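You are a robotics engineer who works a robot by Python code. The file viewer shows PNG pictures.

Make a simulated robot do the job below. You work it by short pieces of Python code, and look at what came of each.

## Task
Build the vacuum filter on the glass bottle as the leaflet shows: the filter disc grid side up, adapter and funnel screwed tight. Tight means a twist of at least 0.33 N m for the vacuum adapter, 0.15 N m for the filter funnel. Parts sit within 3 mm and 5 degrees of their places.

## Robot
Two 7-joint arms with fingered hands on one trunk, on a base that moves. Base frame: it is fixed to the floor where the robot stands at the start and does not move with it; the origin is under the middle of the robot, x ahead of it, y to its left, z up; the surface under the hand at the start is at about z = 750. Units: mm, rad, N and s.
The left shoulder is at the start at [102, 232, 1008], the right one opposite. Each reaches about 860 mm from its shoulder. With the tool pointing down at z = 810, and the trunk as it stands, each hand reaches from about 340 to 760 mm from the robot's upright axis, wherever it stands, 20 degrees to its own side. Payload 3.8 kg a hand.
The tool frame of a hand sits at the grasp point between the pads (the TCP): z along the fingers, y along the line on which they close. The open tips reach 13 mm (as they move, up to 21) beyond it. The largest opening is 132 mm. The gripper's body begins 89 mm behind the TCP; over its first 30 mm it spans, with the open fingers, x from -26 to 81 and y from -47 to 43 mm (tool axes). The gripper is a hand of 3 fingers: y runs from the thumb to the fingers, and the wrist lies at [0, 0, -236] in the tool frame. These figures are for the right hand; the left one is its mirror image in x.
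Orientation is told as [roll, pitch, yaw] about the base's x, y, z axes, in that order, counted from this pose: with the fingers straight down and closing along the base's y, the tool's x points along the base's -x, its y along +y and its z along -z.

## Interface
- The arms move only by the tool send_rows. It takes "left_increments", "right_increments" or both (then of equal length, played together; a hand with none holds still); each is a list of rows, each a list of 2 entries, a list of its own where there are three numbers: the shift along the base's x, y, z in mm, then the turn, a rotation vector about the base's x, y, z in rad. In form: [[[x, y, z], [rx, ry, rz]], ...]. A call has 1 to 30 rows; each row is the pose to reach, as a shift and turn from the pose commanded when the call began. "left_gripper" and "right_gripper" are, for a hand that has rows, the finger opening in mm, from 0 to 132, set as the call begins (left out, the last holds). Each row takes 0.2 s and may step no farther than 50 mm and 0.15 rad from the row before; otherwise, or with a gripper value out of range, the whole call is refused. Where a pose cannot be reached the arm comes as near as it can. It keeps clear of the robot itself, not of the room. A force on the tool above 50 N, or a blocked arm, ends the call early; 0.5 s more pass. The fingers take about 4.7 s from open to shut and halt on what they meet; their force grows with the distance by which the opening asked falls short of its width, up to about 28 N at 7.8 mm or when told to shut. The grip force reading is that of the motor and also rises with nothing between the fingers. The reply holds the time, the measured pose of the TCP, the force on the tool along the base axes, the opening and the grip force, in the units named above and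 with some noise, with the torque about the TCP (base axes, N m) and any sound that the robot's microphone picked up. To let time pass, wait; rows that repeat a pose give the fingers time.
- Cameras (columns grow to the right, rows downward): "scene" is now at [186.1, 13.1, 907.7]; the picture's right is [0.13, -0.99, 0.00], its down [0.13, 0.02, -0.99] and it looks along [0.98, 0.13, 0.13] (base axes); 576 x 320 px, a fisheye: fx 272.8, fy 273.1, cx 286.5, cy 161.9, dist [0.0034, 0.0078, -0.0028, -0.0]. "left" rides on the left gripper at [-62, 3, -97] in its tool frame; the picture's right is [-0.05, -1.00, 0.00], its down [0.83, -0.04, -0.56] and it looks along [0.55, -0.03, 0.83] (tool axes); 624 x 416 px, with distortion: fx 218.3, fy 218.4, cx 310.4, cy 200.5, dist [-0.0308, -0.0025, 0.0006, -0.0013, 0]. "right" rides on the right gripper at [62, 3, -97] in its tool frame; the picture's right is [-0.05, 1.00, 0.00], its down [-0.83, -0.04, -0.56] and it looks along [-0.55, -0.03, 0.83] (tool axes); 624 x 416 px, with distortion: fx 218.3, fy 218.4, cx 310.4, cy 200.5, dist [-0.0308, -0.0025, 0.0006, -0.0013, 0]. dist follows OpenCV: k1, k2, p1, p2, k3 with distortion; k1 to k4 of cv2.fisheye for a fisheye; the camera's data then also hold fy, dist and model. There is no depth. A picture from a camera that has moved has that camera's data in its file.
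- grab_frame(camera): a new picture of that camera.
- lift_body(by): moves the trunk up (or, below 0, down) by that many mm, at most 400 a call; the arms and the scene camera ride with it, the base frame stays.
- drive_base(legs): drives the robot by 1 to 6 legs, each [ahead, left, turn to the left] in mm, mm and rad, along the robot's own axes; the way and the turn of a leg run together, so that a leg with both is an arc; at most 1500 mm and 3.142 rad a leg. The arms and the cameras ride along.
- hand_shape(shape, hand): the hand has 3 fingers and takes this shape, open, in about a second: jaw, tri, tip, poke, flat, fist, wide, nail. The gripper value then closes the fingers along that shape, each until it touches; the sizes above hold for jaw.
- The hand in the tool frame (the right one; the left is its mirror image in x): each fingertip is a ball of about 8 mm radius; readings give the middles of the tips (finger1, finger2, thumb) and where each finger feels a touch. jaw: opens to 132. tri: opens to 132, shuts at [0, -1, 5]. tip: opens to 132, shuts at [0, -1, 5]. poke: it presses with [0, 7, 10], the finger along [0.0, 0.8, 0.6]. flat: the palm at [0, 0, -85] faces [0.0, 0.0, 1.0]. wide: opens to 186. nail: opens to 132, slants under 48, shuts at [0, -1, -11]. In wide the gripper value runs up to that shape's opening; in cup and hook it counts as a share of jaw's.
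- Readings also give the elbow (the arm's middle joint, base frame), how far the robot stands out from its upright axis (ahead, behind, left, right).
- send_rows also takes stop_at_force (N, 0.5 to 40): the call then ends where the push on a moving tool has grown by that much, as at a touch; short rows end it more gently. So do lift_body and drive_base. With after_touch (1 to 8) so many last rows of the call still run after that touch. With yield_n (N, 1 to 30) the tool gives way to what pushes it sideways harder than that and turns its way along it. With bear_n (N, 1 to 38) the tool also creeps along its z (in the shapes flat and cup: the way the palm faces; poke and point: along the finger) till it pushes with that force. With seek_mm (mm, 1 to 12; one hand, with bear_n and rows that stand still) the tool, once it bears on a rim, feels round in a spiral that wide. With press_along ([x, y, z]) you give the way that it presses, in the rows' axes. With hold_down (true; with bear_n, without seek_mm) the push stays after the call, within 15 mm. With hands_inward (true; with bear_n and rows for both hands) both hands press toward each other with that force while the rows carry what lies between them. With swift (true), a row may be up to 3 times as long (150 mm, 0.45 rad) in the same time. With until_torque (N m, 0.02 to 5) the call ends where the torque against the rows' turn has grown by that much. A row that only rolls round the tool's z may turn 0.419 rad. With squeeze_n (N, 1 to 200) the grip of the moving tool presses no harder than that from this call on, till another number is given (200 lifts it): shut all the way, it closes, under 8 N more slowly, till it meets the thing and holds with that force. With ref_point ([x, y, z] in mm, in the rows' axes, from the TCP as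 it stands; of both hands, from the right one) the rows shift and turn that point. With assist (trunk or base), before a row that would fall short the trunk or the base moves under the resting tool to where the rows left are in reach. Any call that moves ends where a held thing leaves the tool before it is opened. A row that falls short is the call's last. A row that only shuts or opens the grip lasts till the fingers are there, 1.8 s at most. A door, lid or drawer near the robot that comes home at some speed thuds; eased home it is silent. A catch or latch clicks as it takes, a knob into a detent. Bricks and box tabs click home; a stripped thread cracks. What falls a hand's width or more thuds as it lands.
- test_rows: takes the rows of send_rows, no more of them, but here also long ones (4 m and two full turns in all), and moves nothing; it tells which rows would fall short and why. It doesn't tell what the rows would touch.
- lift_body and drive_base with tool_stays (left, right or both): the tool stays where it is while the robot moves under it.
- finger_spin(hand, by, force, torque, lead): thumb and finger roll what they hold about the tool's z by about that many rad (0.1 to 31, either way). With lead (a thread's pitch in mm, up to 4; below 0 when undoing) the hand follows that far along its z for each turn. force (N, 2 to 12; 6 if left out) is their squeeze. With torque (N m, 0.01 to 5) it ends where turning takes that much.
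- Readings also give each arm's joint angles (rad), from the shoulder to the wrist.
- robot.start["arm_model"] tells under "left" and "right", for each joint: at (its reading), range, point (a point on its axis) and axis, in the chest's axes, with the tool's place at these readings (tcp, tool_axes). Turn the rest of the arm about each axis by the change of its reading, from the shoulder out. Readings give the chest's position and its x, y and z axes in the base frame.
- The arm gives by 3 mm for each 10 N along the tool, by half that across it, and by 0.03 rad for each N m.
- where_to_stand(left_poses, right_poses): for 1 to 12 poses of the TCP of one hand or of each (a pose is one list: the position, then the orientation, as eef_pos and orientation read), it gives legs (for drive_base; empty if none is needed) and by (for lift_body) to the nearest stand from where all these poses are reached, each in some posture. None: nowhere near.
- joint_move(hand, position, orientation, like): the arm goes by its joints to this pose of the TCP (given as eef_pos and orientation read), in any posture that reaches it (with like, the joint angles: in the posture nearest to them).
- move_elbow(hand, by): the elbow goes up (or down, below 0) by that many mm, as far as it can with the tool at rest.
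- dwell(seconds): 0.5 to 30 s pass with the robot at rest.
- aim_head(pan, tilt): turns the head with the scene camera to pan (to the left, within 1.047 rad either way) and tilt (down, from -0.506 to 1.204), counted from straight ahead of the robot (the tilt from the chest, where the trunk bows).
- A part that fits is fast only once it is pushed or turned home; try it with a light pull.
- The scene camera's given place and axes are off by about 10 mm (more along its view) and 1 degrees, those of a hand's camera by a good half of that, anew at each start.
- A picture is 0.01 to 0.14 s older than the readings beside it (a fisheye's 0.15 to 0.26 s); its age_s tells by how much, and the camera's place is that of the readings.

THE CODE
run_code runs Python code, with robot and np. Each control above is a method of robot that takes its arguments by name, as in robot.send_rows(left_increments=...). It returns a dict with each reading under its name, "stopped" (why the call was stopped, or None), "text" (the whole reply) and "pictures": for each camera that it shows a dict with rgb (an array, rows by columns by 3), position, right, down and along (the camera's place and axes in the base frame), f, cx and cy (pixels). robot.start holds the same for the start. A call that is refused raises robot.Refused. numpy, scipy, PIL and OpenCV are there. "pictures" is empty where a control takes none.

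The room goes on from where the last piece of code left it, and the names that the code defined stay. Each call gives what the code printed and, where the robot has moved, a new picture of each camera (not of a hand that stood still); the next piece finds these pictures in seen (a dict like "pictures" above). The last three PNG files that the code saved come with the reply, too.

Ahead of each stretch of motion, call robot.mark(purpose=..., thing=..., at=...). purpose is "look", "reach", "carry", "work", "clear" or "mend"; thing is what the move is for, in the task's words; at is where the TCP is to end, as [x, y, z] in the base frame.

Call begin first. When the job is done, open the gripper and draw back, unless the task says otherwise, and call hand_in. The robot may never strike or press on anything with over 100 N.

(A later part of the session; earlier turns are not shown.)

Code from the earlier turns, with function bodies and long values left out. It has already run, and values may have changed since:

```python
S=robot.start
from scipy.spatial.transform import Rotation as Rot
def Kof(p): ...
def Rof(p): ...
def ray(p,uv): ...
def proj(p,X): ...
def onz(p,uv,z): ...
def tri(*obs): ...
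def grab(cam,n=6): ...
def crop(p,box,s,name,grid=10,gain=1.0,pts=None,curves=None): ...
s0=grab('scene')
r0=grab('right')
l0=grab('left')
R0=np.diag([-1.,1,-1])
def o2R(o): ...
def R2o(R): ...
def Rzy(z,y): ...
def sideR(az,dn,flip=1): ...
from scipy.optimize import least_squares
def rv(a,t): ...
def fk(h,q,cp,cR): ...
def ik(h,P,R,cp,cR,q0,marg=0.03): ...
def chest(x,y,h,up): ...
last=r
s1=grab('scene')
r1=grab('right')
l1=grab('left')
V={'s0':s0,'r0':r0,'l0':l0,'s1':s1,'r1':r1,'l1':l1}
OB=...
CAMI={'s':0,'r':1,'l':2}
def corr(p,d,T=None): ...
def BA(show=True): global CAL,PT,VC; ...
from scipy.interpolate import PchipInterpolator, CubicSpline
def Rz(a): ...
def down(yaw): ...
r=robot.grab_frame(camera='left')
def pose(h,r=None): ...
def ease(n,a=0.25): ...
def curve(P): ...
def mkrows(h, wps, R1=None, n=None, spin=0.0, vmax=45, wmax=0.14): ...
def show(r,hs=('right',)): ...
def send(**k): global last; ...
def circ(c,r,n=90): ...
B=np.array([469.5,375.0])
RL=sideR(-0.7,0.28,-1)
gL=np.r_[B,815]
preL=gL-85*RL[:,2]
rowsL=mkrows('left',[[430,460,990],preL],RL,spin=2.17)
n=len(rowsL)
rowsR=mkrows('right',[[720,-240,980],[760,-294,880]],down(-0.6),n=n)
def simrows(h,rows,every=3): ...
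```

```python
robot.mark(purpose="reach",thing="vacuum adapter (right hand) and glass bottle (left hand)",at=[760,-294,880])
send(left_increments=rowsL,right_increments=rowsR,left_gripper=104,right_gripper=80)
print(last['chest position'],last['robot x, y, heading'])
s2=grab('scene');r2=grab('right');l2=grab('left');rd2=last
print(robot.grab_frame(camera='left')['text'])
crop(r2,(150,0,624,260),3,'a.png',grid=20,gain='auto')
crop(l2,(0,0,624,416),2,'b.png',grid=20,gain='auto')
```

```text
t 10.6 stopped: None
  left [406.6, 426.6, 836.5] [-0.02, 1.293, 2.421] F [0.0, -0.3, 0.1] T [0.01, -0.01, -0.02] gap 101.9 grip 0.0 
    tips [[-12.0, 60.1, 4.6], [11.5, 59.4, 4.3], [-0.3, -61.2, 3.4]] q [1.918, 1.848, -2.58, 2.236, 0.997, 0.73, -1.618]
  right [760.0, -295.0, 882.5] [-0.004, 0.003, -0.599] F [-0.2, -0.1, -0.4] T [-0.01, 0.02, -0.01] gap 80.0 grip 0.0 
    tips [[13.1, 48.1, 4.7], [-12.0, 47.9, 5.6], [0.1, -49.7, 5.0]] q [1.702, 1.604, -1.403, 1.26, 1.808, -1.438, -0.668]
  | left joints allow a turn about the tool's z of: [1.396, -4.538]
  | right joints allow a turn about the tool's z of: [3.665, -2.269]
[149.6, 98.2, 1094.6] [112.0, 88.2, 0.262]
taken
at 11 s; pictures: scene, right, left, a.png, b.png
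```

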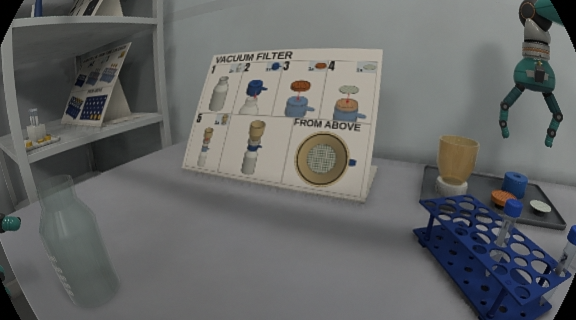

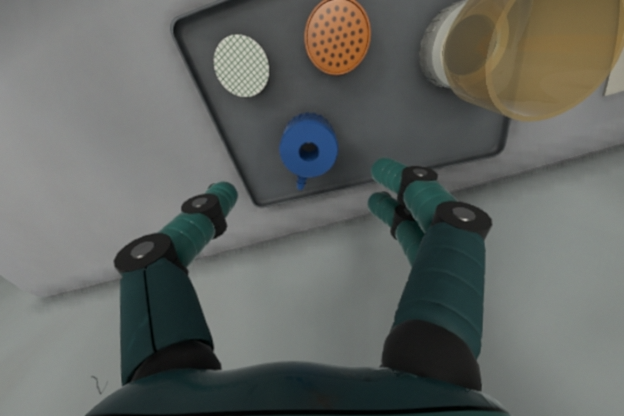

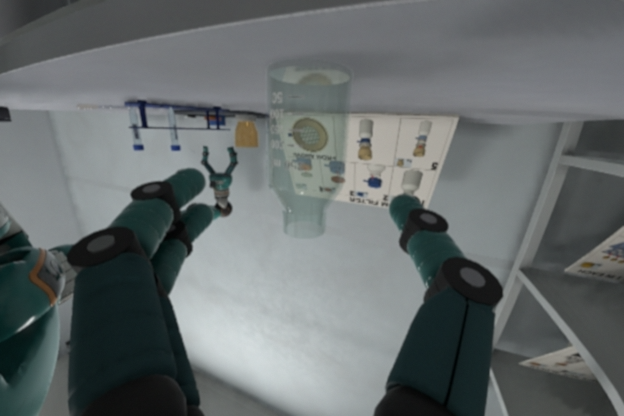

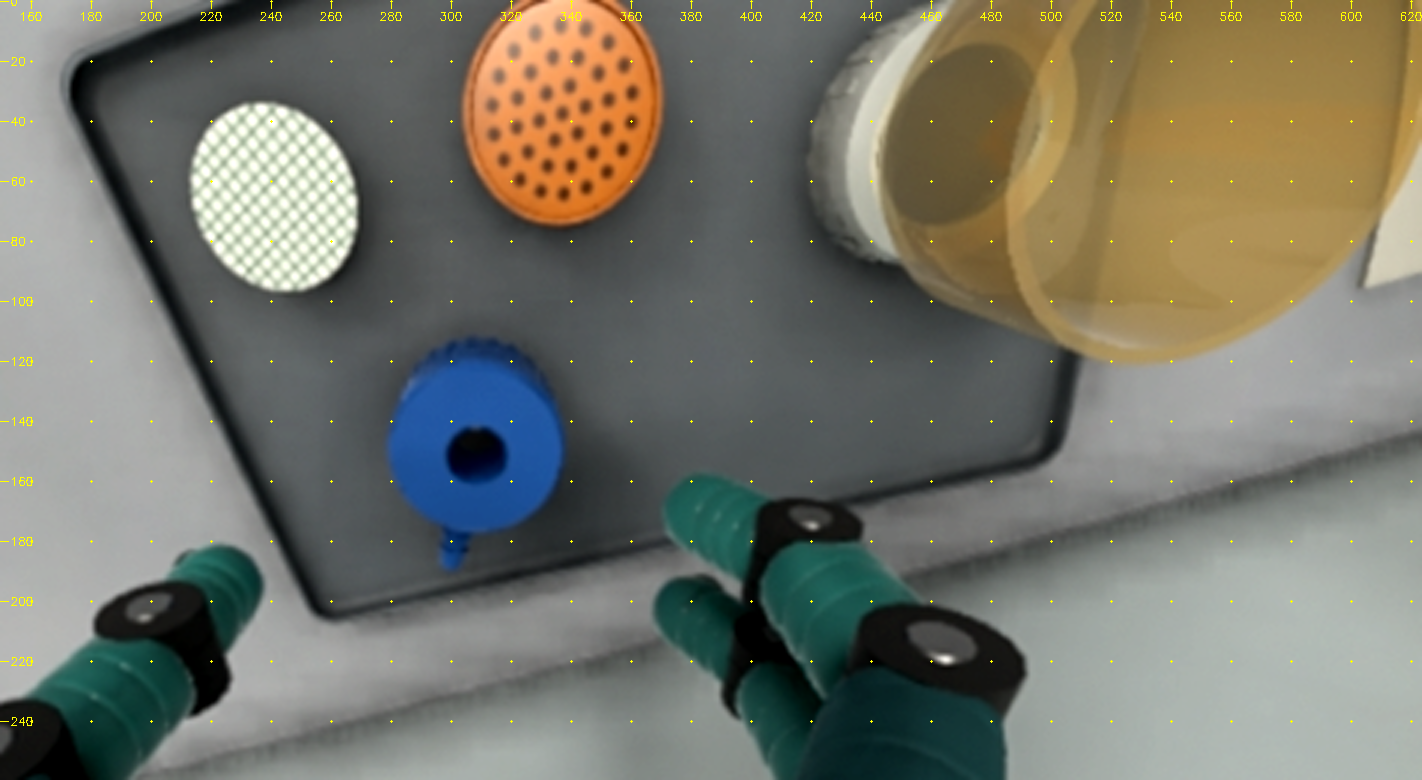

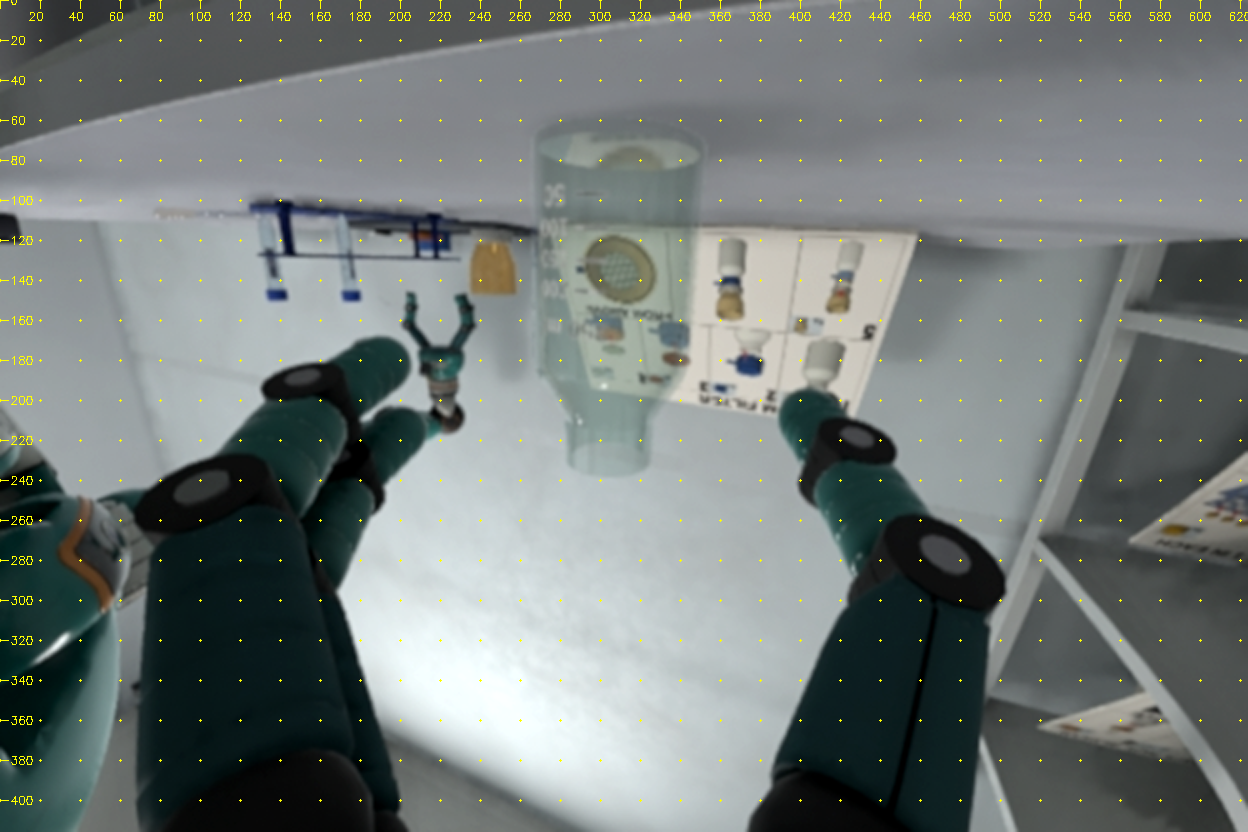

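```python
from scipy.ndimage import map_coordinates, gaussian_filter1d
def cal(p,c): return corr(p,CAL[c])
def edges(p,uv,nrm,w=3.0,feat=None):
    im=p['rgb'].astype(float);t=np.arange(-w,w+.01,0.2)
    U=uv[:,None,:]+t[None,:,None]*nrm[:,None,:]
    v=np.stack([map_coordinates(im[...,c],[U[...,1],U[...,0]],order=3,mode='nearest') for c in range(3)],-1)
    g=gaussian_filter1d(v,2,axis=1,order=1)
    g=np.linalg.norm(g,axis=2) if feat is None else -(g@np.array(feat,float))
    k=g.argmax(1);ok=(k>0)&(k<len(t)-1);kk=np.clip(k,1,len(t)-2);i=np.arange(len(k))
    a,b,c=g[i,kk-1],g[i,kk],g[i,kk+1];off=t[kk]+0.2*0.5*(a-c)/(a-2*b+c-1e-9)
    E=uv+off[:,None]*nrm;H,W=im.shape[:2]
    ok&=(uv[:,0]>w)&(uv[:,0]<W-w-1)&(uv[:,1]>w)&(uv[:,1]<H-w-1)
    return E,ok,b
def fitcirc(p,c,r,feat=None,arcs=None,w=(6,3,2),fixr=False,n=120):
    c=np.array(c,float);a=np.linspace(0,360,n,endpoint=False)
    m=np.ones(n,bool) if arcs is None else np.any([((a-lo)%360)<=((hi-lo)%360) for lo,hi in arcs],0)
    for ww in w:
        uv=proj(p,circ(c,r,n));tg=np.roll(uv,-1,0)-np.roll(uv,1,0);nr=np.c_[tg[:,1],-tg[:,0]];nr/=np.linalg.norm(nr,axis=1)[:,None]
        nr*=np.sign(((uv-uv.mean(0))*nr).sum(1))[:,None]
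        E,ok,st=edges(p,uv,nr,ww,feat);ok&=m
        def f(x):
            cc,rr=((x,r) if fixr=='z' else ([x[0],x[1],c[2]],r if fixr else x[2]))
            return ((proj(p,circ(cc,rr,n))-E)*nr).sum(1)[ok]
        s=least_squares(f,c if fixr=='z' else [c[0],c[1],r],loss='cauchy',f_scale=0.4)
        if fixr=='z': c=s.x
        else:
            c[:2]=s.x[:2];r=r if fixr else s.x[2]
    return c,r,float(np.median(np.abs(s.fun)))
def sph(p,c,r=8,n=50):
    d=c-p['position'];L=np.linalg.norm(d);d/=L;u=np.cross(d,p['down']);u/=np.linalg.norm(u);v=np.cross(d,u);a=np.linspace(0,2*np.pi,n,endpoint=False)
    rr=r/np.sqrt(1-(r/L)**2);return proj(p,c+rr*(np.outer(np.cos(a),u)+np.outer(np.sin(a),v)))
def tips(h,r=None):
    r=r or last;p,R=pose(h,r);return p+np.array(r[h+'_fingertips'])@R.T
c2=cal(r2,'r');fits={}
for n,uv,z,rr,ft,arcs in [('disc',(241,66),768.5,20,(1,1,1),None),('sup',(337,37),775,22,(1,0,-1),None),('adh',(308.5,151),793,7,(0,-1,-1),None),('ad',(308.5,151),793,22,(-1,0,1),[(-120,50)])]:
    fits[n]=fitcirc(c2,onz(c2,uv,z),rr,ft,arcs);print(n,fits[n],proj(c2,fits[n][0]))
crop(r2,(195,100,415,230),6,'a.png',gain='auto',curves=[sph(c2,t) for t in tips('right')]+[proj(c2,circ(*fits[n][:2])) for n in fits],pts=proj(r2,tips('right')))
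cl2=cal(l2,'l')
crop(l2,(160,50,430,250),5,'b.png',gain='auto',curves=[sph(cl2,t) for t in tips('left')]+[proj(cl2,circ([*B,z],r)) for z,r in[(751,32),(843,32),(888,18)]],pts=proj(l2,tips('left')))
crop(l2,(115,90,275,160),8,'c.png',gain='auto',pts=proj(cl2,np.array(list(PT.values()))))
```

```text
disc (array([ 677.38164176, -298.01841182,  768.5       ]), np.float64(23.644465845160596), 0.07468782573050273) [241.13106454  67.12631932]
sup (array([ 709.89994232, -221.28135044,  775.        ]), np.float64(26.026911198067147), 0.07421374261854669) [337.06367892  37.17014567]
adh (array([ 765.91722852, -292.95959684,  793.        ]), np.float64(9.205571185008125), 0.1097065766059614) [308.40581442 151.56798063]
ad (array([ 765.27173984, -292.74612938,  793.        ]), np.float64(26.883203292006115), 0.08787197427343962) [308.16220319 150.90508393]
at 11 s; pictures: a.png, b.png, c.png
```

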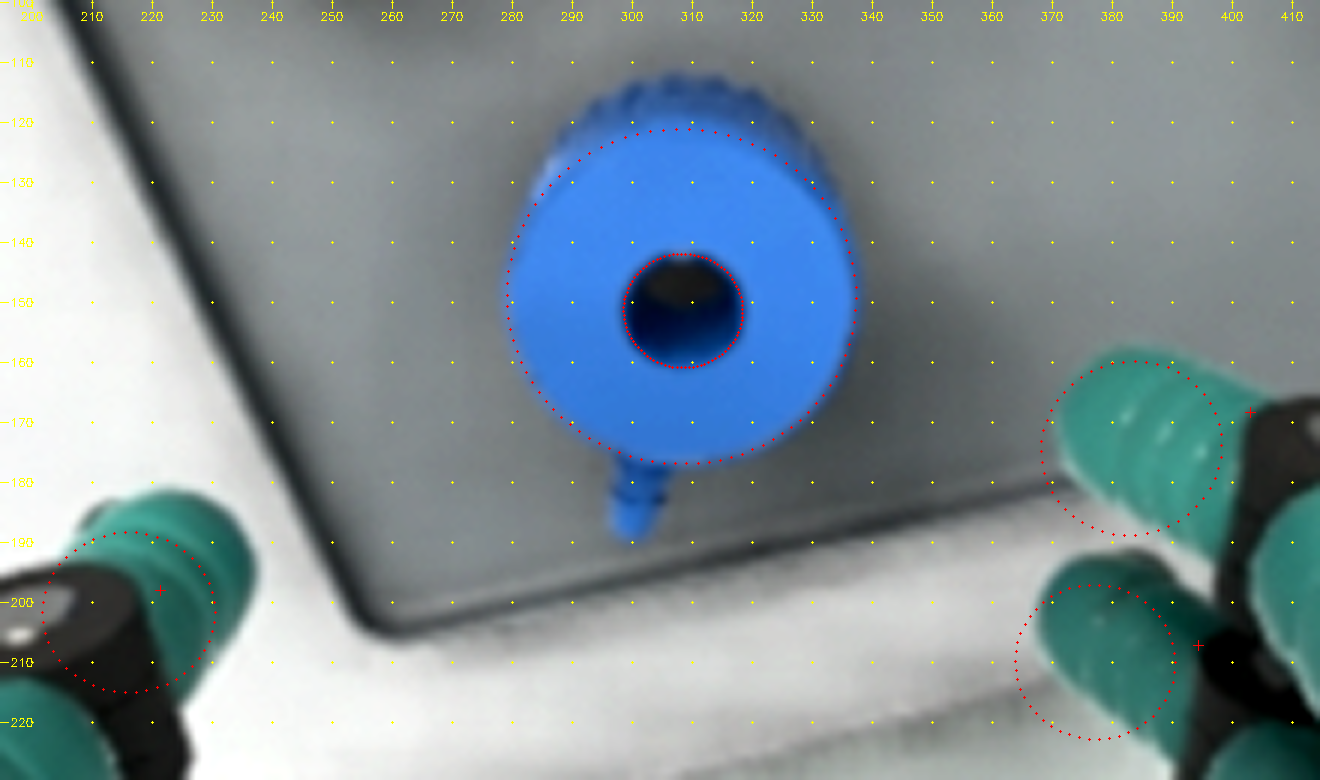

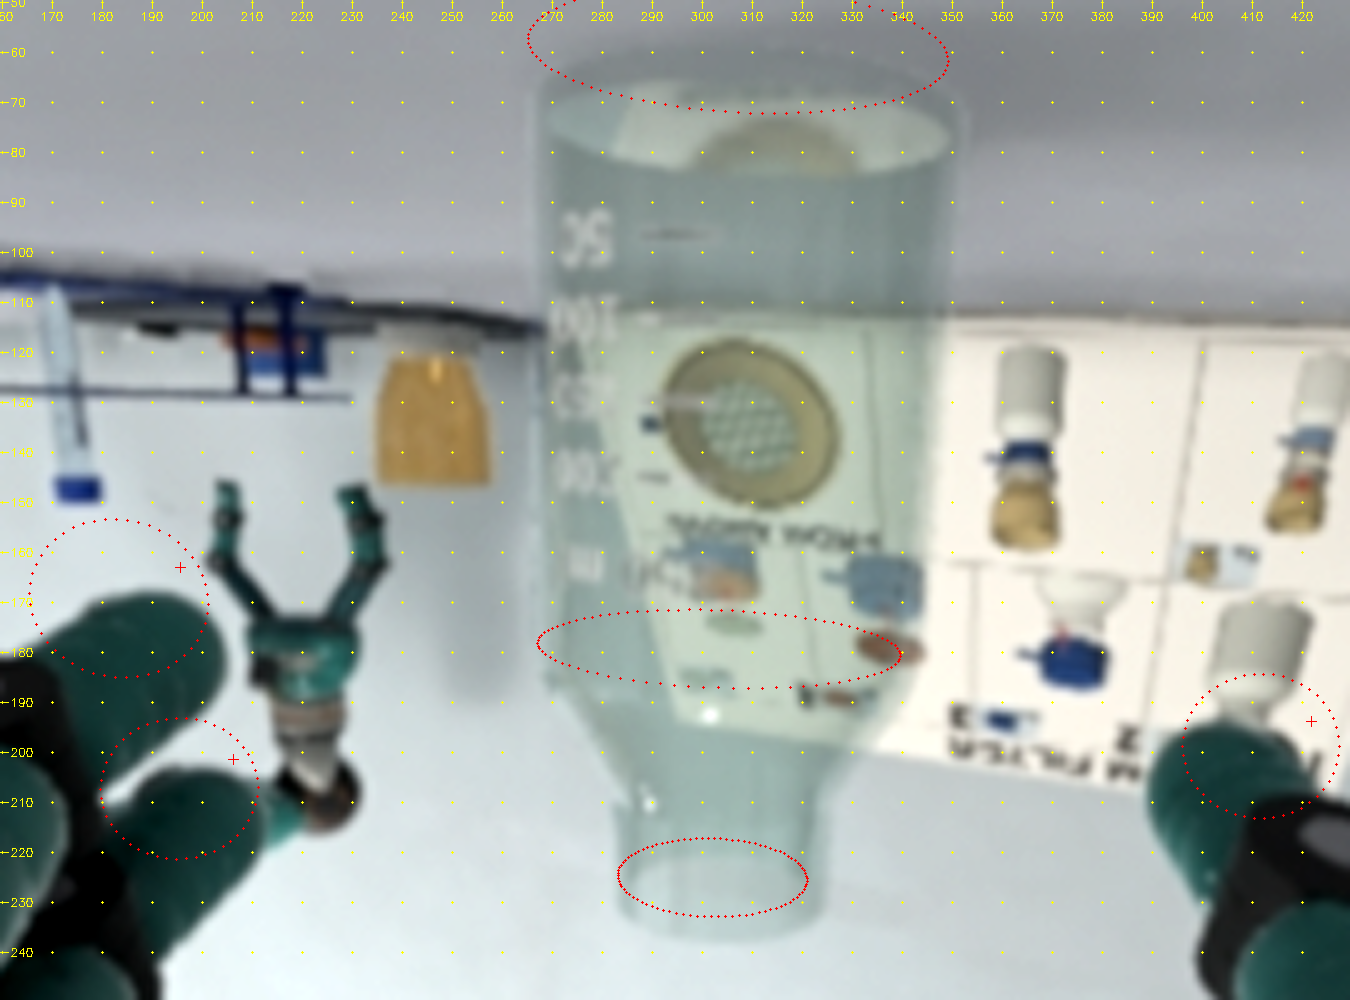

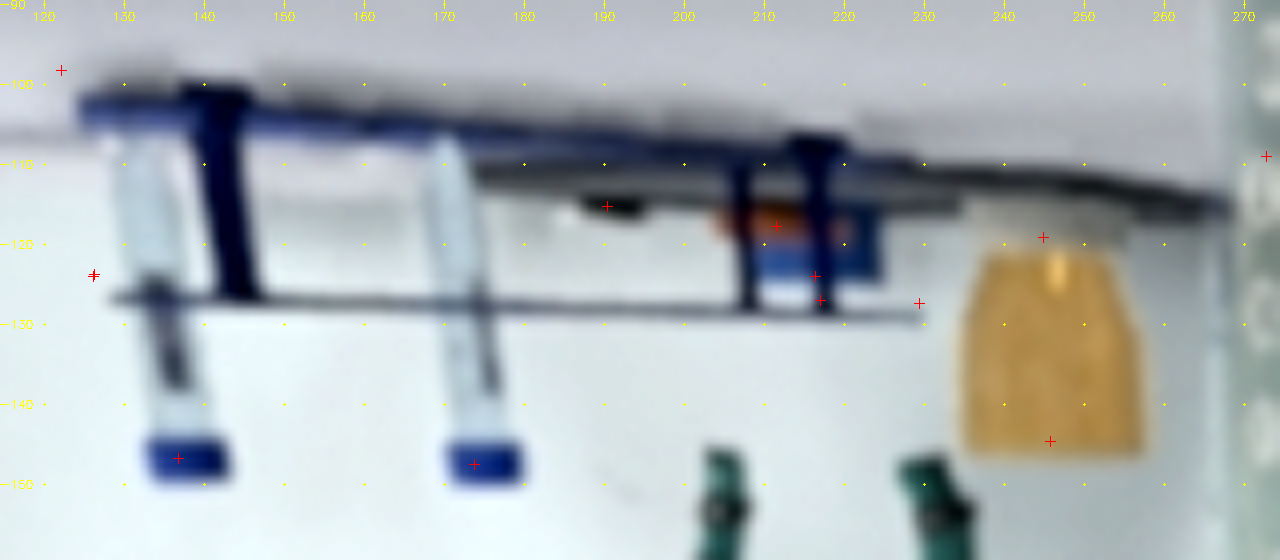

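```python
V.update(r2=r2,l2=l2)
for n,uv in {'disc':(241.1,67.1),'sup':(337.1,37.2),'ad':(308.4,151.5),'funin':(469,45.5)}.items(): OB[n]['r2']=uv
for n,uv in {'t1':(175.3,150),'t2':(138.5,149.6),'rkNLb':(124.4,103),'rkFL':(230,129.5),'ad':(216.5,125),'funtop':(246.3,146.7),'lfdot':(289.8,134.2),'lfor':(337.4,179.2),'btop':(304,229.5),'bbase':(309.5,75),'disc':(191,117.3)}.items(): OB[n]['l2']=uv
TIPOB=[('r2','right',rd2,0,(385,171)),('r2','right',rd2,1,(380.5,204.5)),('r2','right',rd2,2,(224,195)),('l2','left',rd2,0,(190.5,182.5)),('l2','left',rd2,1,(199,216.5)),('l2','left',rd2,2,(402.5,208)),('l2','right',rd2,2,(205,147.5))]
LOOSE={'btop','bbase','funin'}
def BA(show=True):
    global CAL,PT,VC,TIPD
    names=list(OB);vs=list(V)
    X0=np.array([tri(*[(V[v],uv) for v,uv in OB[n].items()])[0] for n in names]);nv=len(vs)
    def cams(x):
        return {v:corr(V[v],x[6*CAMI[v[0]]:6*CAMI[v[0]]+6]+x[26+6*i:32+6*i],x[18:24] if v[1:]=='0' else None) for i,v in enumerate(vs)}
    sig=np.r_[[7,7,12,.012,.012,.012],[4,4,8,.007,.007,.007]*2,[3,3,1,.002,.002,.005],[2,2],[.4,.4,.4,.0015,.0015,.0015]*nv]
    idx={v:[i for i,n in enumerate(names) if v in OB[n]] for v in vs}
    uvs={v:np.array([OB[names[i]][v] for i in idx[v]]) for v in vs}
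    w={v:np.array([1.0 if names[i] in LOOSE else 0.4 for i in idx[v]]) for v in vs}
    TP=[(v,*pose(h,rd),np.array(rd[h+'_fingertips'][k]),np.array(uv)) for v,h,rd,k,uv in TIPOB]
    def ft(C,x): return np.concatenate([proj(C[v],p+R@(t+[0,-np.sign(t[1])*x[24],x[25]]))-uv for v,p,R,t,uv in TP])
    def f(y):
        x=y[:len(sig)]*sig;X=y[len(sig):].reshape(-1,3);C=cams(x)
        return np.concatenate([y[:len(sig)]]+[((proj(C[v],X[idx[v]])-uvs[v])/w[v][:,None]).ravel() for v in vs if idx[v]]+[ft(C,x)/1.3])
    s=least_squares(f,np.r_[np.zeros(len(sig)),X0.ravel()],loss='soft_l1',f_scale=2.0)
    x=s.x[:len(sig)]*sig;CAL={k:x[6*i:6*i+6] for k,i in CAMI.items()};VC=cams(x);TIPD=x[24:26]
    PT=dict(zip(names,s.x[len(sig):].reshape(-1,3)))
    sd=np.sqrt(np.diag(np.linalg.inv(s.jac.T@s.jac)))
    for k,i in CAMI.items(): print(k,CAL[k][:3].round(1),CAL[k][3:].round(4),'+-',(sd[6*i:6*i+6]*sig[6*i:6*i+6]).round(4))
    print('stand0',x[18:24].round(4),'tipd',TIPD,'rms',np.sqrt(np.mean(s.fun[len(sig):]**2)),'tipres',ft(VC,x).round(1))
    if show:
        for i,n in enumerate(names): print(n,PT[n].round(1),sd[len(sig)+3*i:len(sig)+3*i+3].round(1),{v:tuple((proj(VC[v],PT[n])-uv).round(1).tolist()) for v,uv in OB[n].items() if np.abs(proj(VC[v],PT[n])-uv).max()>0.8})
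BA()
c2=VC['r2']
for n,k,rr,ft_,arcs in [('disc','disc',23,(1,1,1),None),('sup','sup',26,(1,0,-1),None),('adh','ad',9,(0,-1,-1),None),('ad','ad',27,(-1,0,1),[(-120,50)])]:
    fits[n]=fitcirc(c2,PT[k],rr,ft_,arcs);print(n,fits[n])
print('barb',onz(c2,(300,188),772)-PT['ad'])
A=PT['ad']
crop(s2,(490,160,560,225),14,'a.png',gain='auto',curves=[proj(cal(s2,'s'),circ([*A[:2],z],rr,40)) for z,rr in[(A[2],27),(A[2]-12,28),(752,28)]])
cl2=VC['l2'];B=(PT['btop'][:2]+PT['bbase'][:2])/2
crop(l2,(160,50,430,250),5,'b.png',gain='auto',curves=[sph(cl2,t) for t in tips('left')]+[proj(cl2,circ([*B,z],r)) for z,r in[(751,32),(843,32),(PT['btop'][2],18)]])
```

```text
s [ 0.  -7.4  0.2] [-0.0143  0.0097 -0.0133] +- [1.0256 1.2949 1.0608 0.0028 0.0022 0.0022]
r [  3.7   2.2 -11. ] [-0.0031 -0.0031 -0.0011] +- [0.7214 0.9946 1.2548 0.0024 0.002  0.002 ]
l [ 5.6 -8.6 -5.4] [ 0.0059 -0.0088 -0.0082] +- [0.6627 0.9275 1.019  0.0022 0.0017 0.0016]
stand0 [-0.9146 -0.6796 -0.0881 -0.0002  0.0006  0.0006] tipd [ 1.28529692 -0.43349269] rms 0.7117055899845733 tipres [ 0.7 -2.4 -1.   0.   0.   0.8 -1.1 -0.7  1.6  0.4  0.7  0.1  0.5  1. ]
disc [ 677.  -302.7  769. ] [0.7 0.7 1.5] {}
sup [ 710.  -225.   775.2] [0.7 0.6 1.4] {}
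ad [ 766.6 -298.   792.7] [0.8 0.8 1.7] {}
funtop [ 777.2 -139.   857.1] [1.4 1.  1.4] {'r1': (-1.8, 0.0)}
funin [ 778.6 -140.5  776. ] [1.1 1.  1.9] {}
t1 [535.5 -87.2 853.5] [0.6 0.6 1.2] {}
t2 [ 473.  -137.2  853. ] [0.7 0.7 1.2] {}
rkNL [443.8 -57.7 802.5] [0.8 0.7 1.2] {}
rkNR [ 463.9 -151.2  801.9] [0.8 0.8 1.3] {}
rkFL [643.7 -15.7 802.8] [1.  0.7 1.2] {}
rkFR [ 663.1 -110.   803.4] [0.9 0.8 1.4] {}
rkNLb [444.4 -57.5 756.4] [0.7 0.9 1.2] {}
lfdot [773.2  65.8 810.4] [0.9 0.7 1.2] {}
lfBR [734.5  43.8 753.4] [1.  0.7 1.3] {}
lfTR [ 874.3   -1.5 1015.5] [2.2 0.9 1.4] {}
lfBL [860.3 443.2 757. ] [3.2 2.3 2.1] {'s0': (-1.5, -0.1), 'r0': (-1.0, 0.2)}
lffoot [915.2 -14.4 753.2] [2.6 0.9 1.9] {}
lfor [880.  164.2 936. ] [1.9 0.9 1.3] {}
lfor2 [890.9 123.1 978.1] [2.4 1.  1.4] {}
btop [473.9 375.1 888.8] [1.  1.  1.2] {'s0': (1.1, -0.1), 'l0': (0.1, 1.0), 'l2': (0.0, -1.3)}
bbase [473.4 375.8 752.3] [1.1 1.  0.9] {'r0': (0.1, -0.8), 'l1': (0.8, 0.1)}
disc (array([ 677.04166138, -302.68216193,  768.98325557]), np.float64(23.908818716819248), 0.07601970838369247)
sup (array([ 709.92039396, -225.06335814,  775.22689718]), np.float64(26.34096250519227), 0.0755097459093377)
adh (array([ 766.87068796, -297.7832179 ,  792.68461218]), np.float64(9.357079722151829), 0.10964782836018051)
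ad (array([ 766.21238737, -297.57567291,  792.68461218]), np.float64(27.32348038260667), 0.08601873931724997)
barb [ 35.26454586 -39.25133481 -20.68461218]
at 11 s; pictures: a.png, b.png
```

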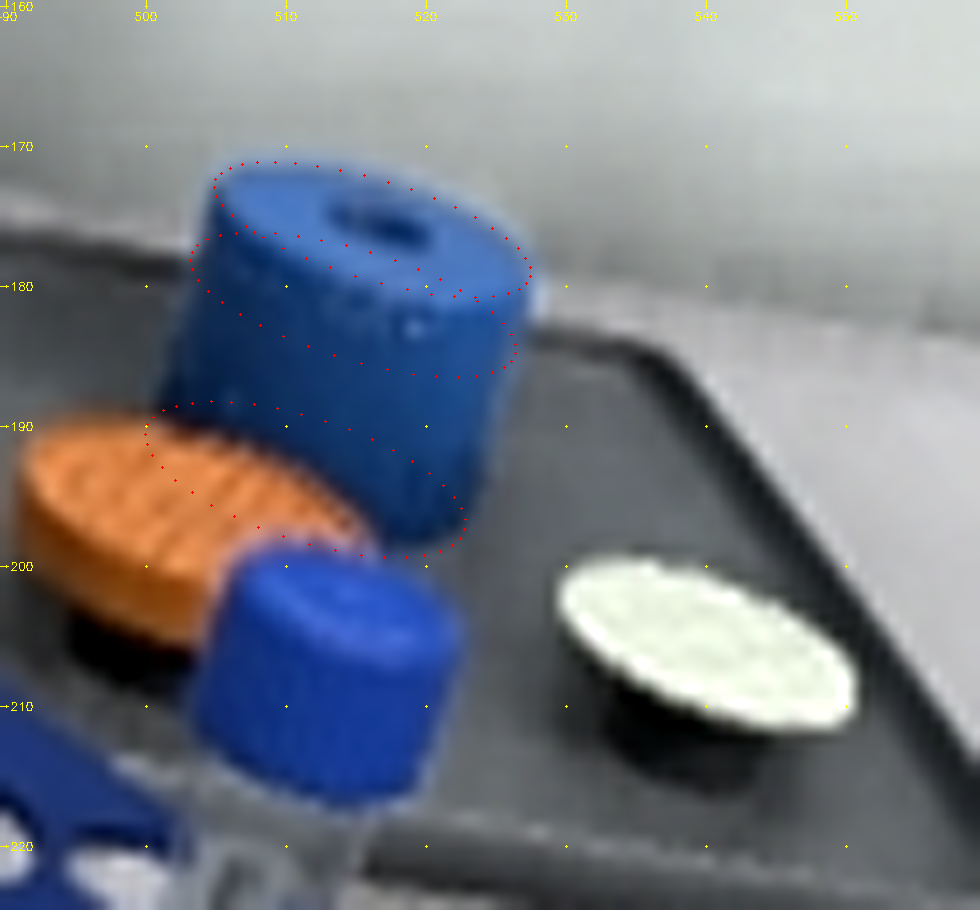

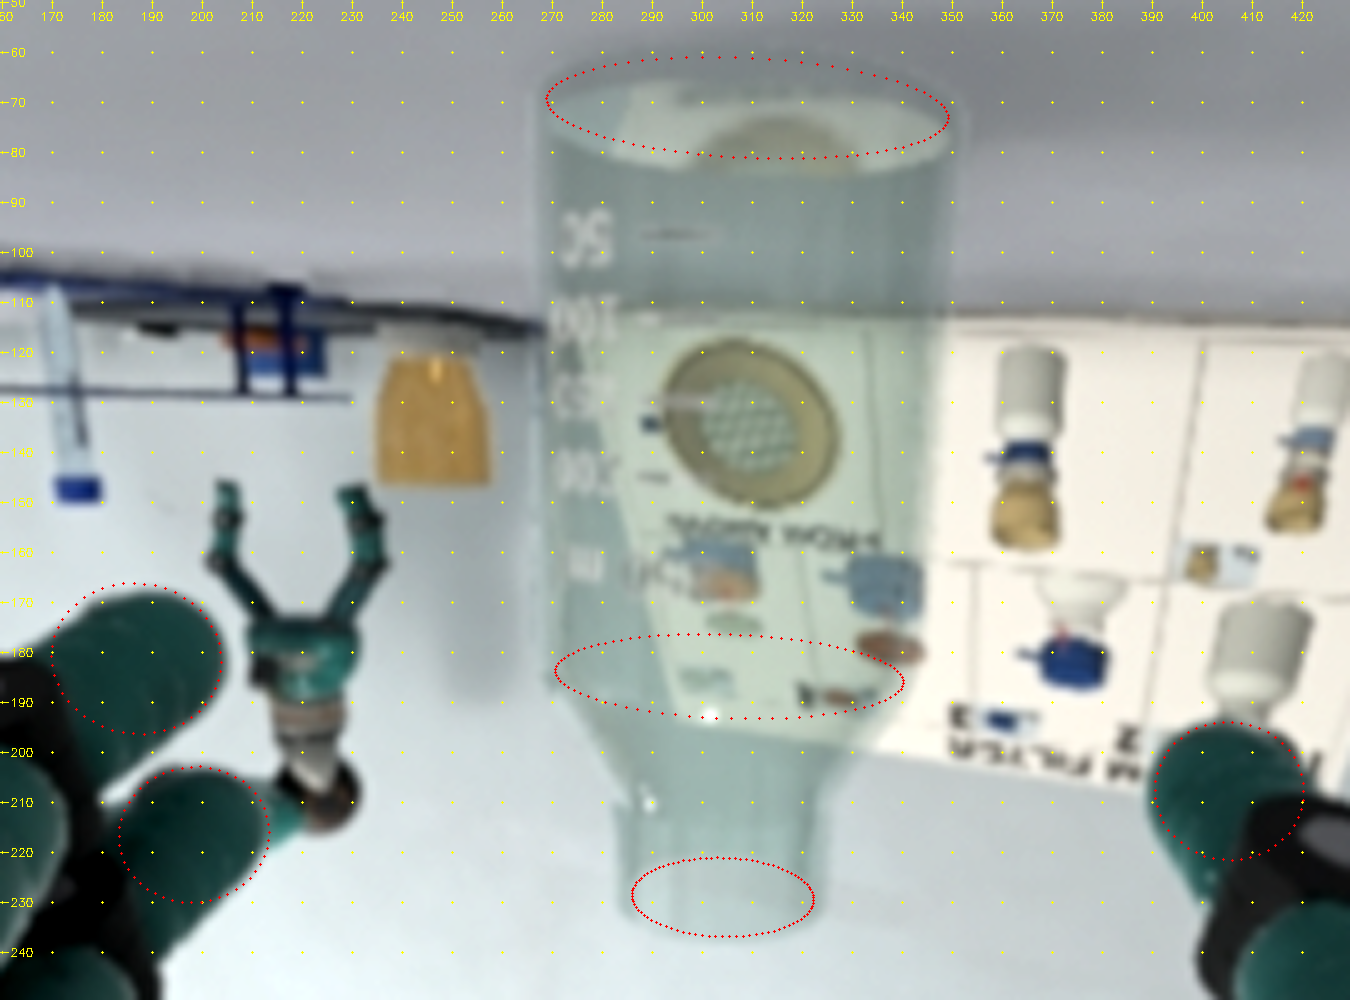

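```python
robot.mark(purpose="reach",thing="vacuum adapter (right hand) and glass bottle (left hand)",at=[766.5,-297.8,778])
gL=np.r_[B,817]
gA=np.array([766.5,-297.8,778])
rowsL=mkrows('left',[gL],RL,n=8)
rowsR=mkrows('right',[gA+[0,0,45],gA],down(-0.6),n=8)
send(left_increments=rowsL,right_increments=rowsR)
r3=grab('right');l3=grab('left');rd3=last
c3=cal(r3,'r');cl3=cal(l3,'l')
print(fitcirc(c3,PT['ad'],9.2,(0,-1,-1)))
crop(r3,(160,100,460,320),4,'a.png',grid=20,gain='auto',curves=[proj(c3,circ(PT['ad'],rr)) for rr in(9,27)])
crop(l3,(140,0,480,360),3,'b.png',grid=20,gain='auto',curves=[proj(cl3,circ([*B,z],r)) for z,r in[(750,34.5),(843,34.5),(888.5,20)]])
```

```text
t 12.5 stopped: None
  left [474.9, 375.4, 818.3] [0.007, 1.287, 2.443] F [-0.4, -0.5, -0.7] T [0.01, 0.01, 0.03] gap 101.9 grip 0.1 
    tips [[-12.0, 60.1, 4.6], [11.5, 59.4, 4.3], [-0.3, -61.2, 3.4]] q [1.593, 1.606, -2.115, 2.224, 1.393, 0.627, -1.876]
  right [767.7, -297.3, 776.0] [0.002, -0.003, -0.6] F [0.2, 0.0, 0.8] T [-0.02, 0.01, 0.02] gap 80.0 grip 0.0 
    tips [[13.1, 48.1, 4.7], [-12.0, 47.9, 5.6], [0.1, -49.7, 5.0]] q [1.513, 1.491, -1.435, 1.176, 1.815, -1.213, -0.703]
  | left joints allow a turn about the tool's z of: [1.047, -4.887]
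  | right joints allow a turn about the tool's z of: [3.665, -2.269]
(array([ 767.72697926, -296.49463648,  792.68461218]), np.float64(9.526743801535819), 0.2565499821294217)
at 13 s; pictures: scene, right, left, a.png, b.png
```

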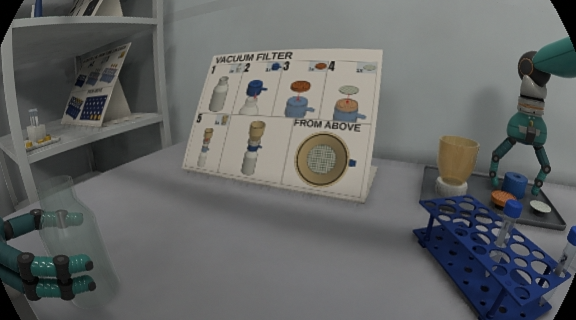

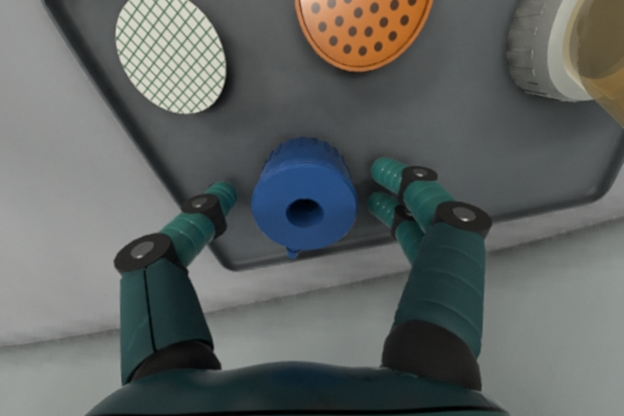

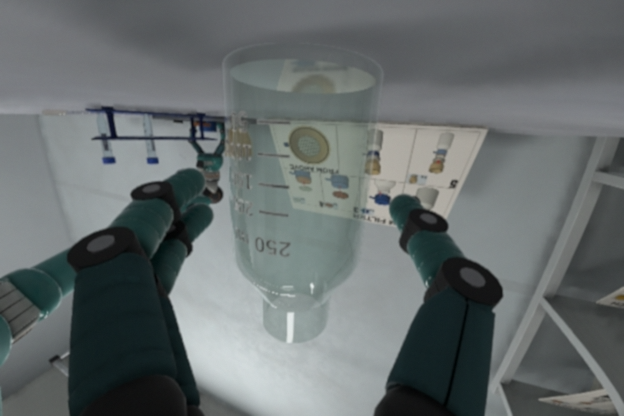

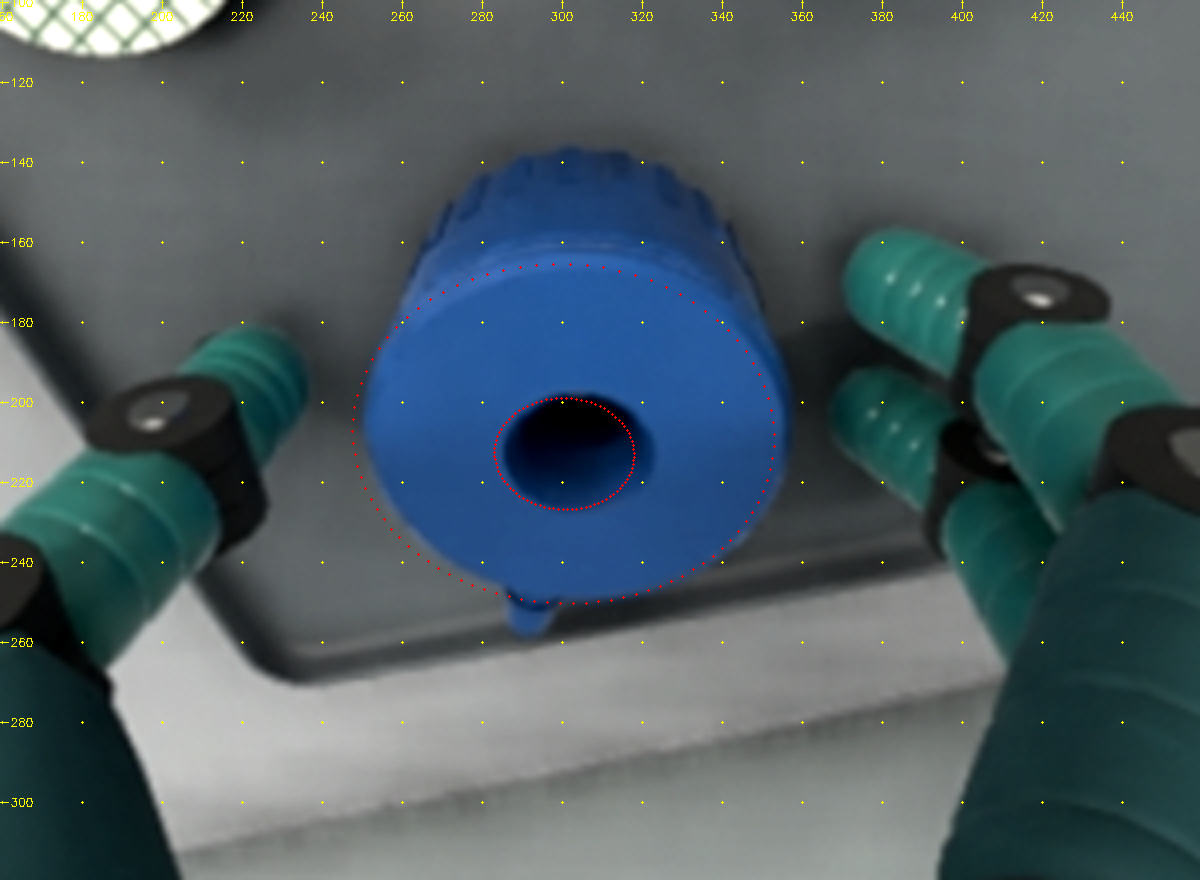

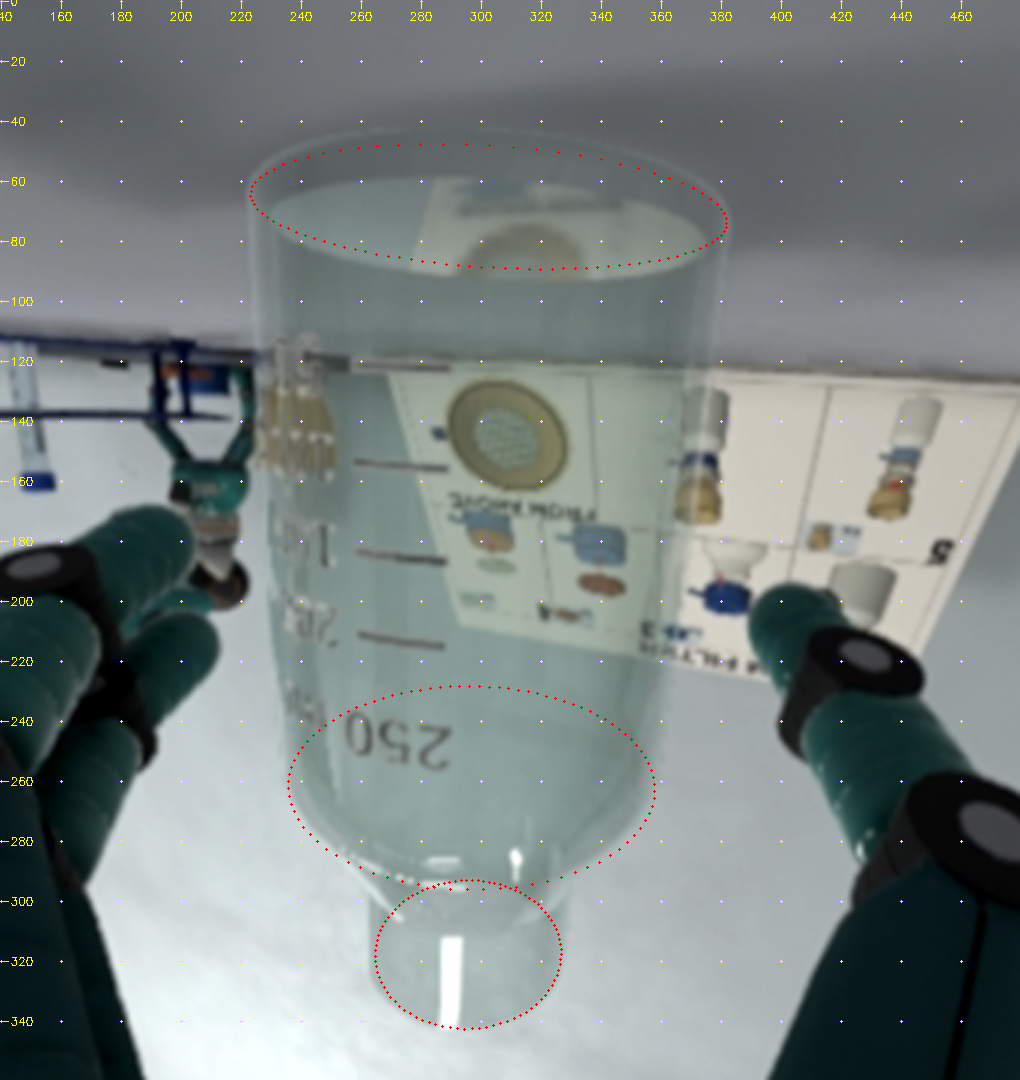

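```python
Z=[[0,0,0],[0,0,0]]
def camtool(p,h):
    Rc=Rof(p);sx=1 if h=='right' else -1
    p0,Ra=pose(h,S);q=S['pictures'][h];M=Ra.T@Rof(q).T;t=Ra.T@(q['position']-p0)
    R=Rc.T@M.T;return p['position']-R@t,R
for p,h in[(r2,'right'),(r3,'right'),(l2,'left'),(l3,'left')]:
    a,b=camtool(p,h);print(h,a.round(2),R2o(b).round(4))
send(left_increments=[Z]*2,right_increments=[Z]*2,left_gripper=0,right_gripper=0)
```

```text
right [ 759.4  -295.56  883.05] [-0.0033 -0.001  -0.6006]
right [ 766.45 -297.6   776.59] [ 0.0015 -0.005  -0.5988]
left [405.48 426.84 838.57] [-0.0262  1.2962  2.4174]
left [474.24 374.48 817.17] [0.0005 1.2892 2.442 ]
t 14.9 stopped: None
  left [475.1, 375.4, 818.3] [0.006, 1.287, 2.443] F [0.2, -0.8, -0.5] T [-0.01, -0.02, 0.01] gap 59.9 grip 28.0 
    tips [[-12.4, 37.9, 4.7], [11.8, 35.7, 5.5], [0.4, -39.8, 4.3]] q [1.593, 1.606, -2.117, 2.224, 1.395, 0.627, -1.876]
  right [767.7, -297.6, 776.0] [0.002, -0.003, -0.6] F [0.6, -0.4, -0.2] T [-0.02, -0.01, -0.02] gap 45.8 grip 27.7 
    tips [[12.4, 25.2, 3.7], [-12.1, 22.9, 4.7], [0.2, -38.4, 4.0]] q [1.513, 1.491, -1.435, 1.178, 1.815, -1.213, -0.703]
  | left_mean force: [0.14, -0.13, 0.21]
  | left_touch: [[-11.8, 33.1, 3.8], [11.0, 30.7, 4.2], [0.1, -35.7, 0.8]]
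  | right_mean force: [0.1, 0.16, 0.05]
  | right_touch: [[9.1, 21.8, 4.0], [-9.3, 18.5, 4.7], [0.2, -31.7, 4.0]]
  | left joints allow a turn about the tool's z of: [1.047, -4.887]
  | right joints allow a turn about the tool's z of: [3.665, -2.269]
at 15 s; pictures: scene, right, left
```

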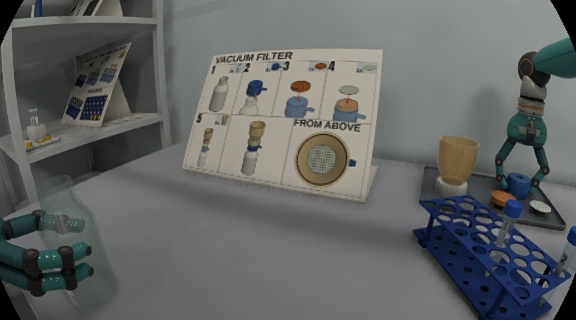

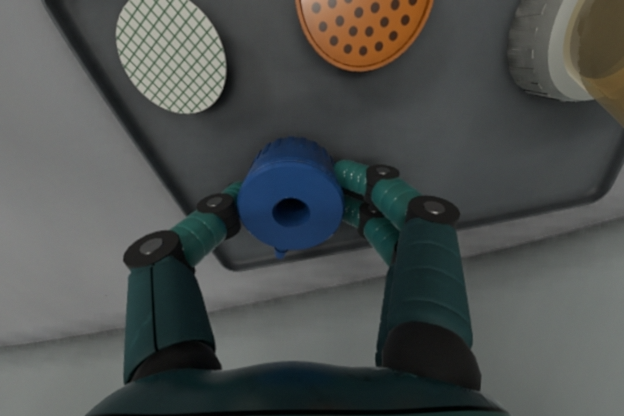

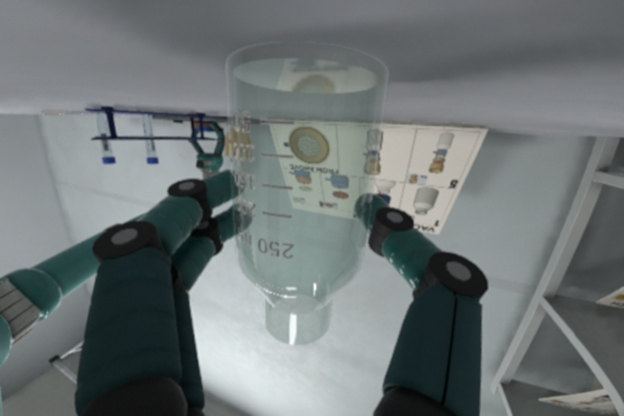

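```python
r4=grab('right');l4=grab('left');s4=grab('scene');rd4=last
c3=cal(r3,'r')
V.update(r3=r3,l3=l3)
for n,k,rr,ft_,arcs in [('disc','disc',23.7,(1,1,1),None),('sup','sup',26.2,(1,0,-1),None),('adh','ad',9.3,(0,-1,-1),None)]:
    f=fitcirc(c3,PT[k],rr,ft_,arcs,w=(8,4,3));print(n,f,proj(c3,f[0]));OB[k]['r3']=tuple(proj(c3,f[0]))
OB['lfdot']['l3']=(286,144);OB['lfor']['l3']=(340,194.3);OB['t1']['l3']=(152.3,163);OB['lfBL']['l2']=(459,116.3)
BA(False);print({k:PT[k].round(1) for k in['disc','sup','ad','funtop','funin','btop','bbase']})
c4=corr(r4,CAL['r'])
f=fitcirc(c4,onz(c4,(291,212),PT['ad'][2]),9.3,(0,-1,-1));f2=fitcirc(c4,f[0],27,(-1,0,1),[(-100,30)],fixr=True);print(f,f2)
p,R=pose('right');print('in tool',R.T@(f[0]-p),R.T@(f2[0]-p));p,R=camtool(r4,'right');print('in camtool',R.T@(f[0]-p))
crop(r4,(190,110,400,280),5,'a.png',grid=20,gain='auto',curves=[proj(c4,circ(f[0],9.3)),proj(c4,circ(f[0],27)),proj(c4,circ(f[0]-[0,0,40],27))])
cl4=cal(l4,'l');B2=B-1.7*RL[:2,1]
crop(l4,(180,20,420,360),3,'b.png',grid=20,gain='auto',curves=[proj(cl4,circ([*B2,z],r)) for z,r in[(750,35),(843,35),(888.5,20.5)]])
crop(s4,(0,160,140,320),6,'c.png',gain='auto',curves=[proj(cal(s4,'s'),circ([*B2,z],r)) for z,r in[(750,35),(843,35),(888.5,20.5)]])
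```

```text
disc (array([ 677.82950779, -301.43690728,  768.98325557]), np.float64(23.820351464004876), 0.1222809737835944) [171.13487052  57.9397774 ]
sup (array([ 710.66096169, -223.72552517,  775.22689718]), np.float64(26.329440289912785), 0.07158102338985724) [364.55387704  -8.90457563]
adh (array([ 767.73315093, -296.49345146,  792.68461218]), np.float64(9.53043658186213), 0.25905313895791215) [304.23371845 213.62579213]
s [ 0.4 -7.4  0.1] [-0.0131  0.0109 -0.0136] +- [0.9888 1.2333 1.0417 0.0025 0.0022 0.002 ]
r [  2.9   1.9 -10.6] [-0.0032 -0.0051 -0.0014] +- [0.5931 0.8442 1.1894 0.002  0.0017 0.0019]
l [ 5.5 -8.6 -5.2] [ 0.0066 -0.0088 -0.0072] +- [0.6528 0.9184 0.9116 0.0022 0.0016 0.0015]
stand0 [-0.8445 -0.8049 -0.073  -0.0005  0.0009  0.0004] tipd [1.22401622 0.01503993] rms 0.708523180311892 tipres [ 0.7 -2.3 -1.   0.1 -0.2  1.  -1.  -0.7  1.7  0.4  0.6  0.2  0.4  1. ]
{'disc': array([ 677.2, -302.4,  768.4]), 'sup': array([ 710. , -224.7,  774.7]), 'ad': array([ 767. , -297.6,  792. ]), 'funtop': array([ 777.4, -138.7,  856.3]), 'funin': array([ 778.7, -140. ,  775.6]), 'btop': array([473.7, 375.3, 888.4]), 'bbase': array([473.1, 375.9, 752.1])}
(array([ 763.02535166, -302.66530609,  791.95921657]), np.float64(9.635381008019696), 0.23021302977962105) (array([ 762.51553949, -302.35392557,  791.95921657]), 27, 0.15702213196281117)
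in tool [  0.95018474  -6.78814462 -15.97574718] [  1.54676686  -6.81900915 -15.97759866]
in camtool [  0.00267226  -5.88608639 -15.38167085]
at 15 s; pictures: a.png, b.png, c.png
```

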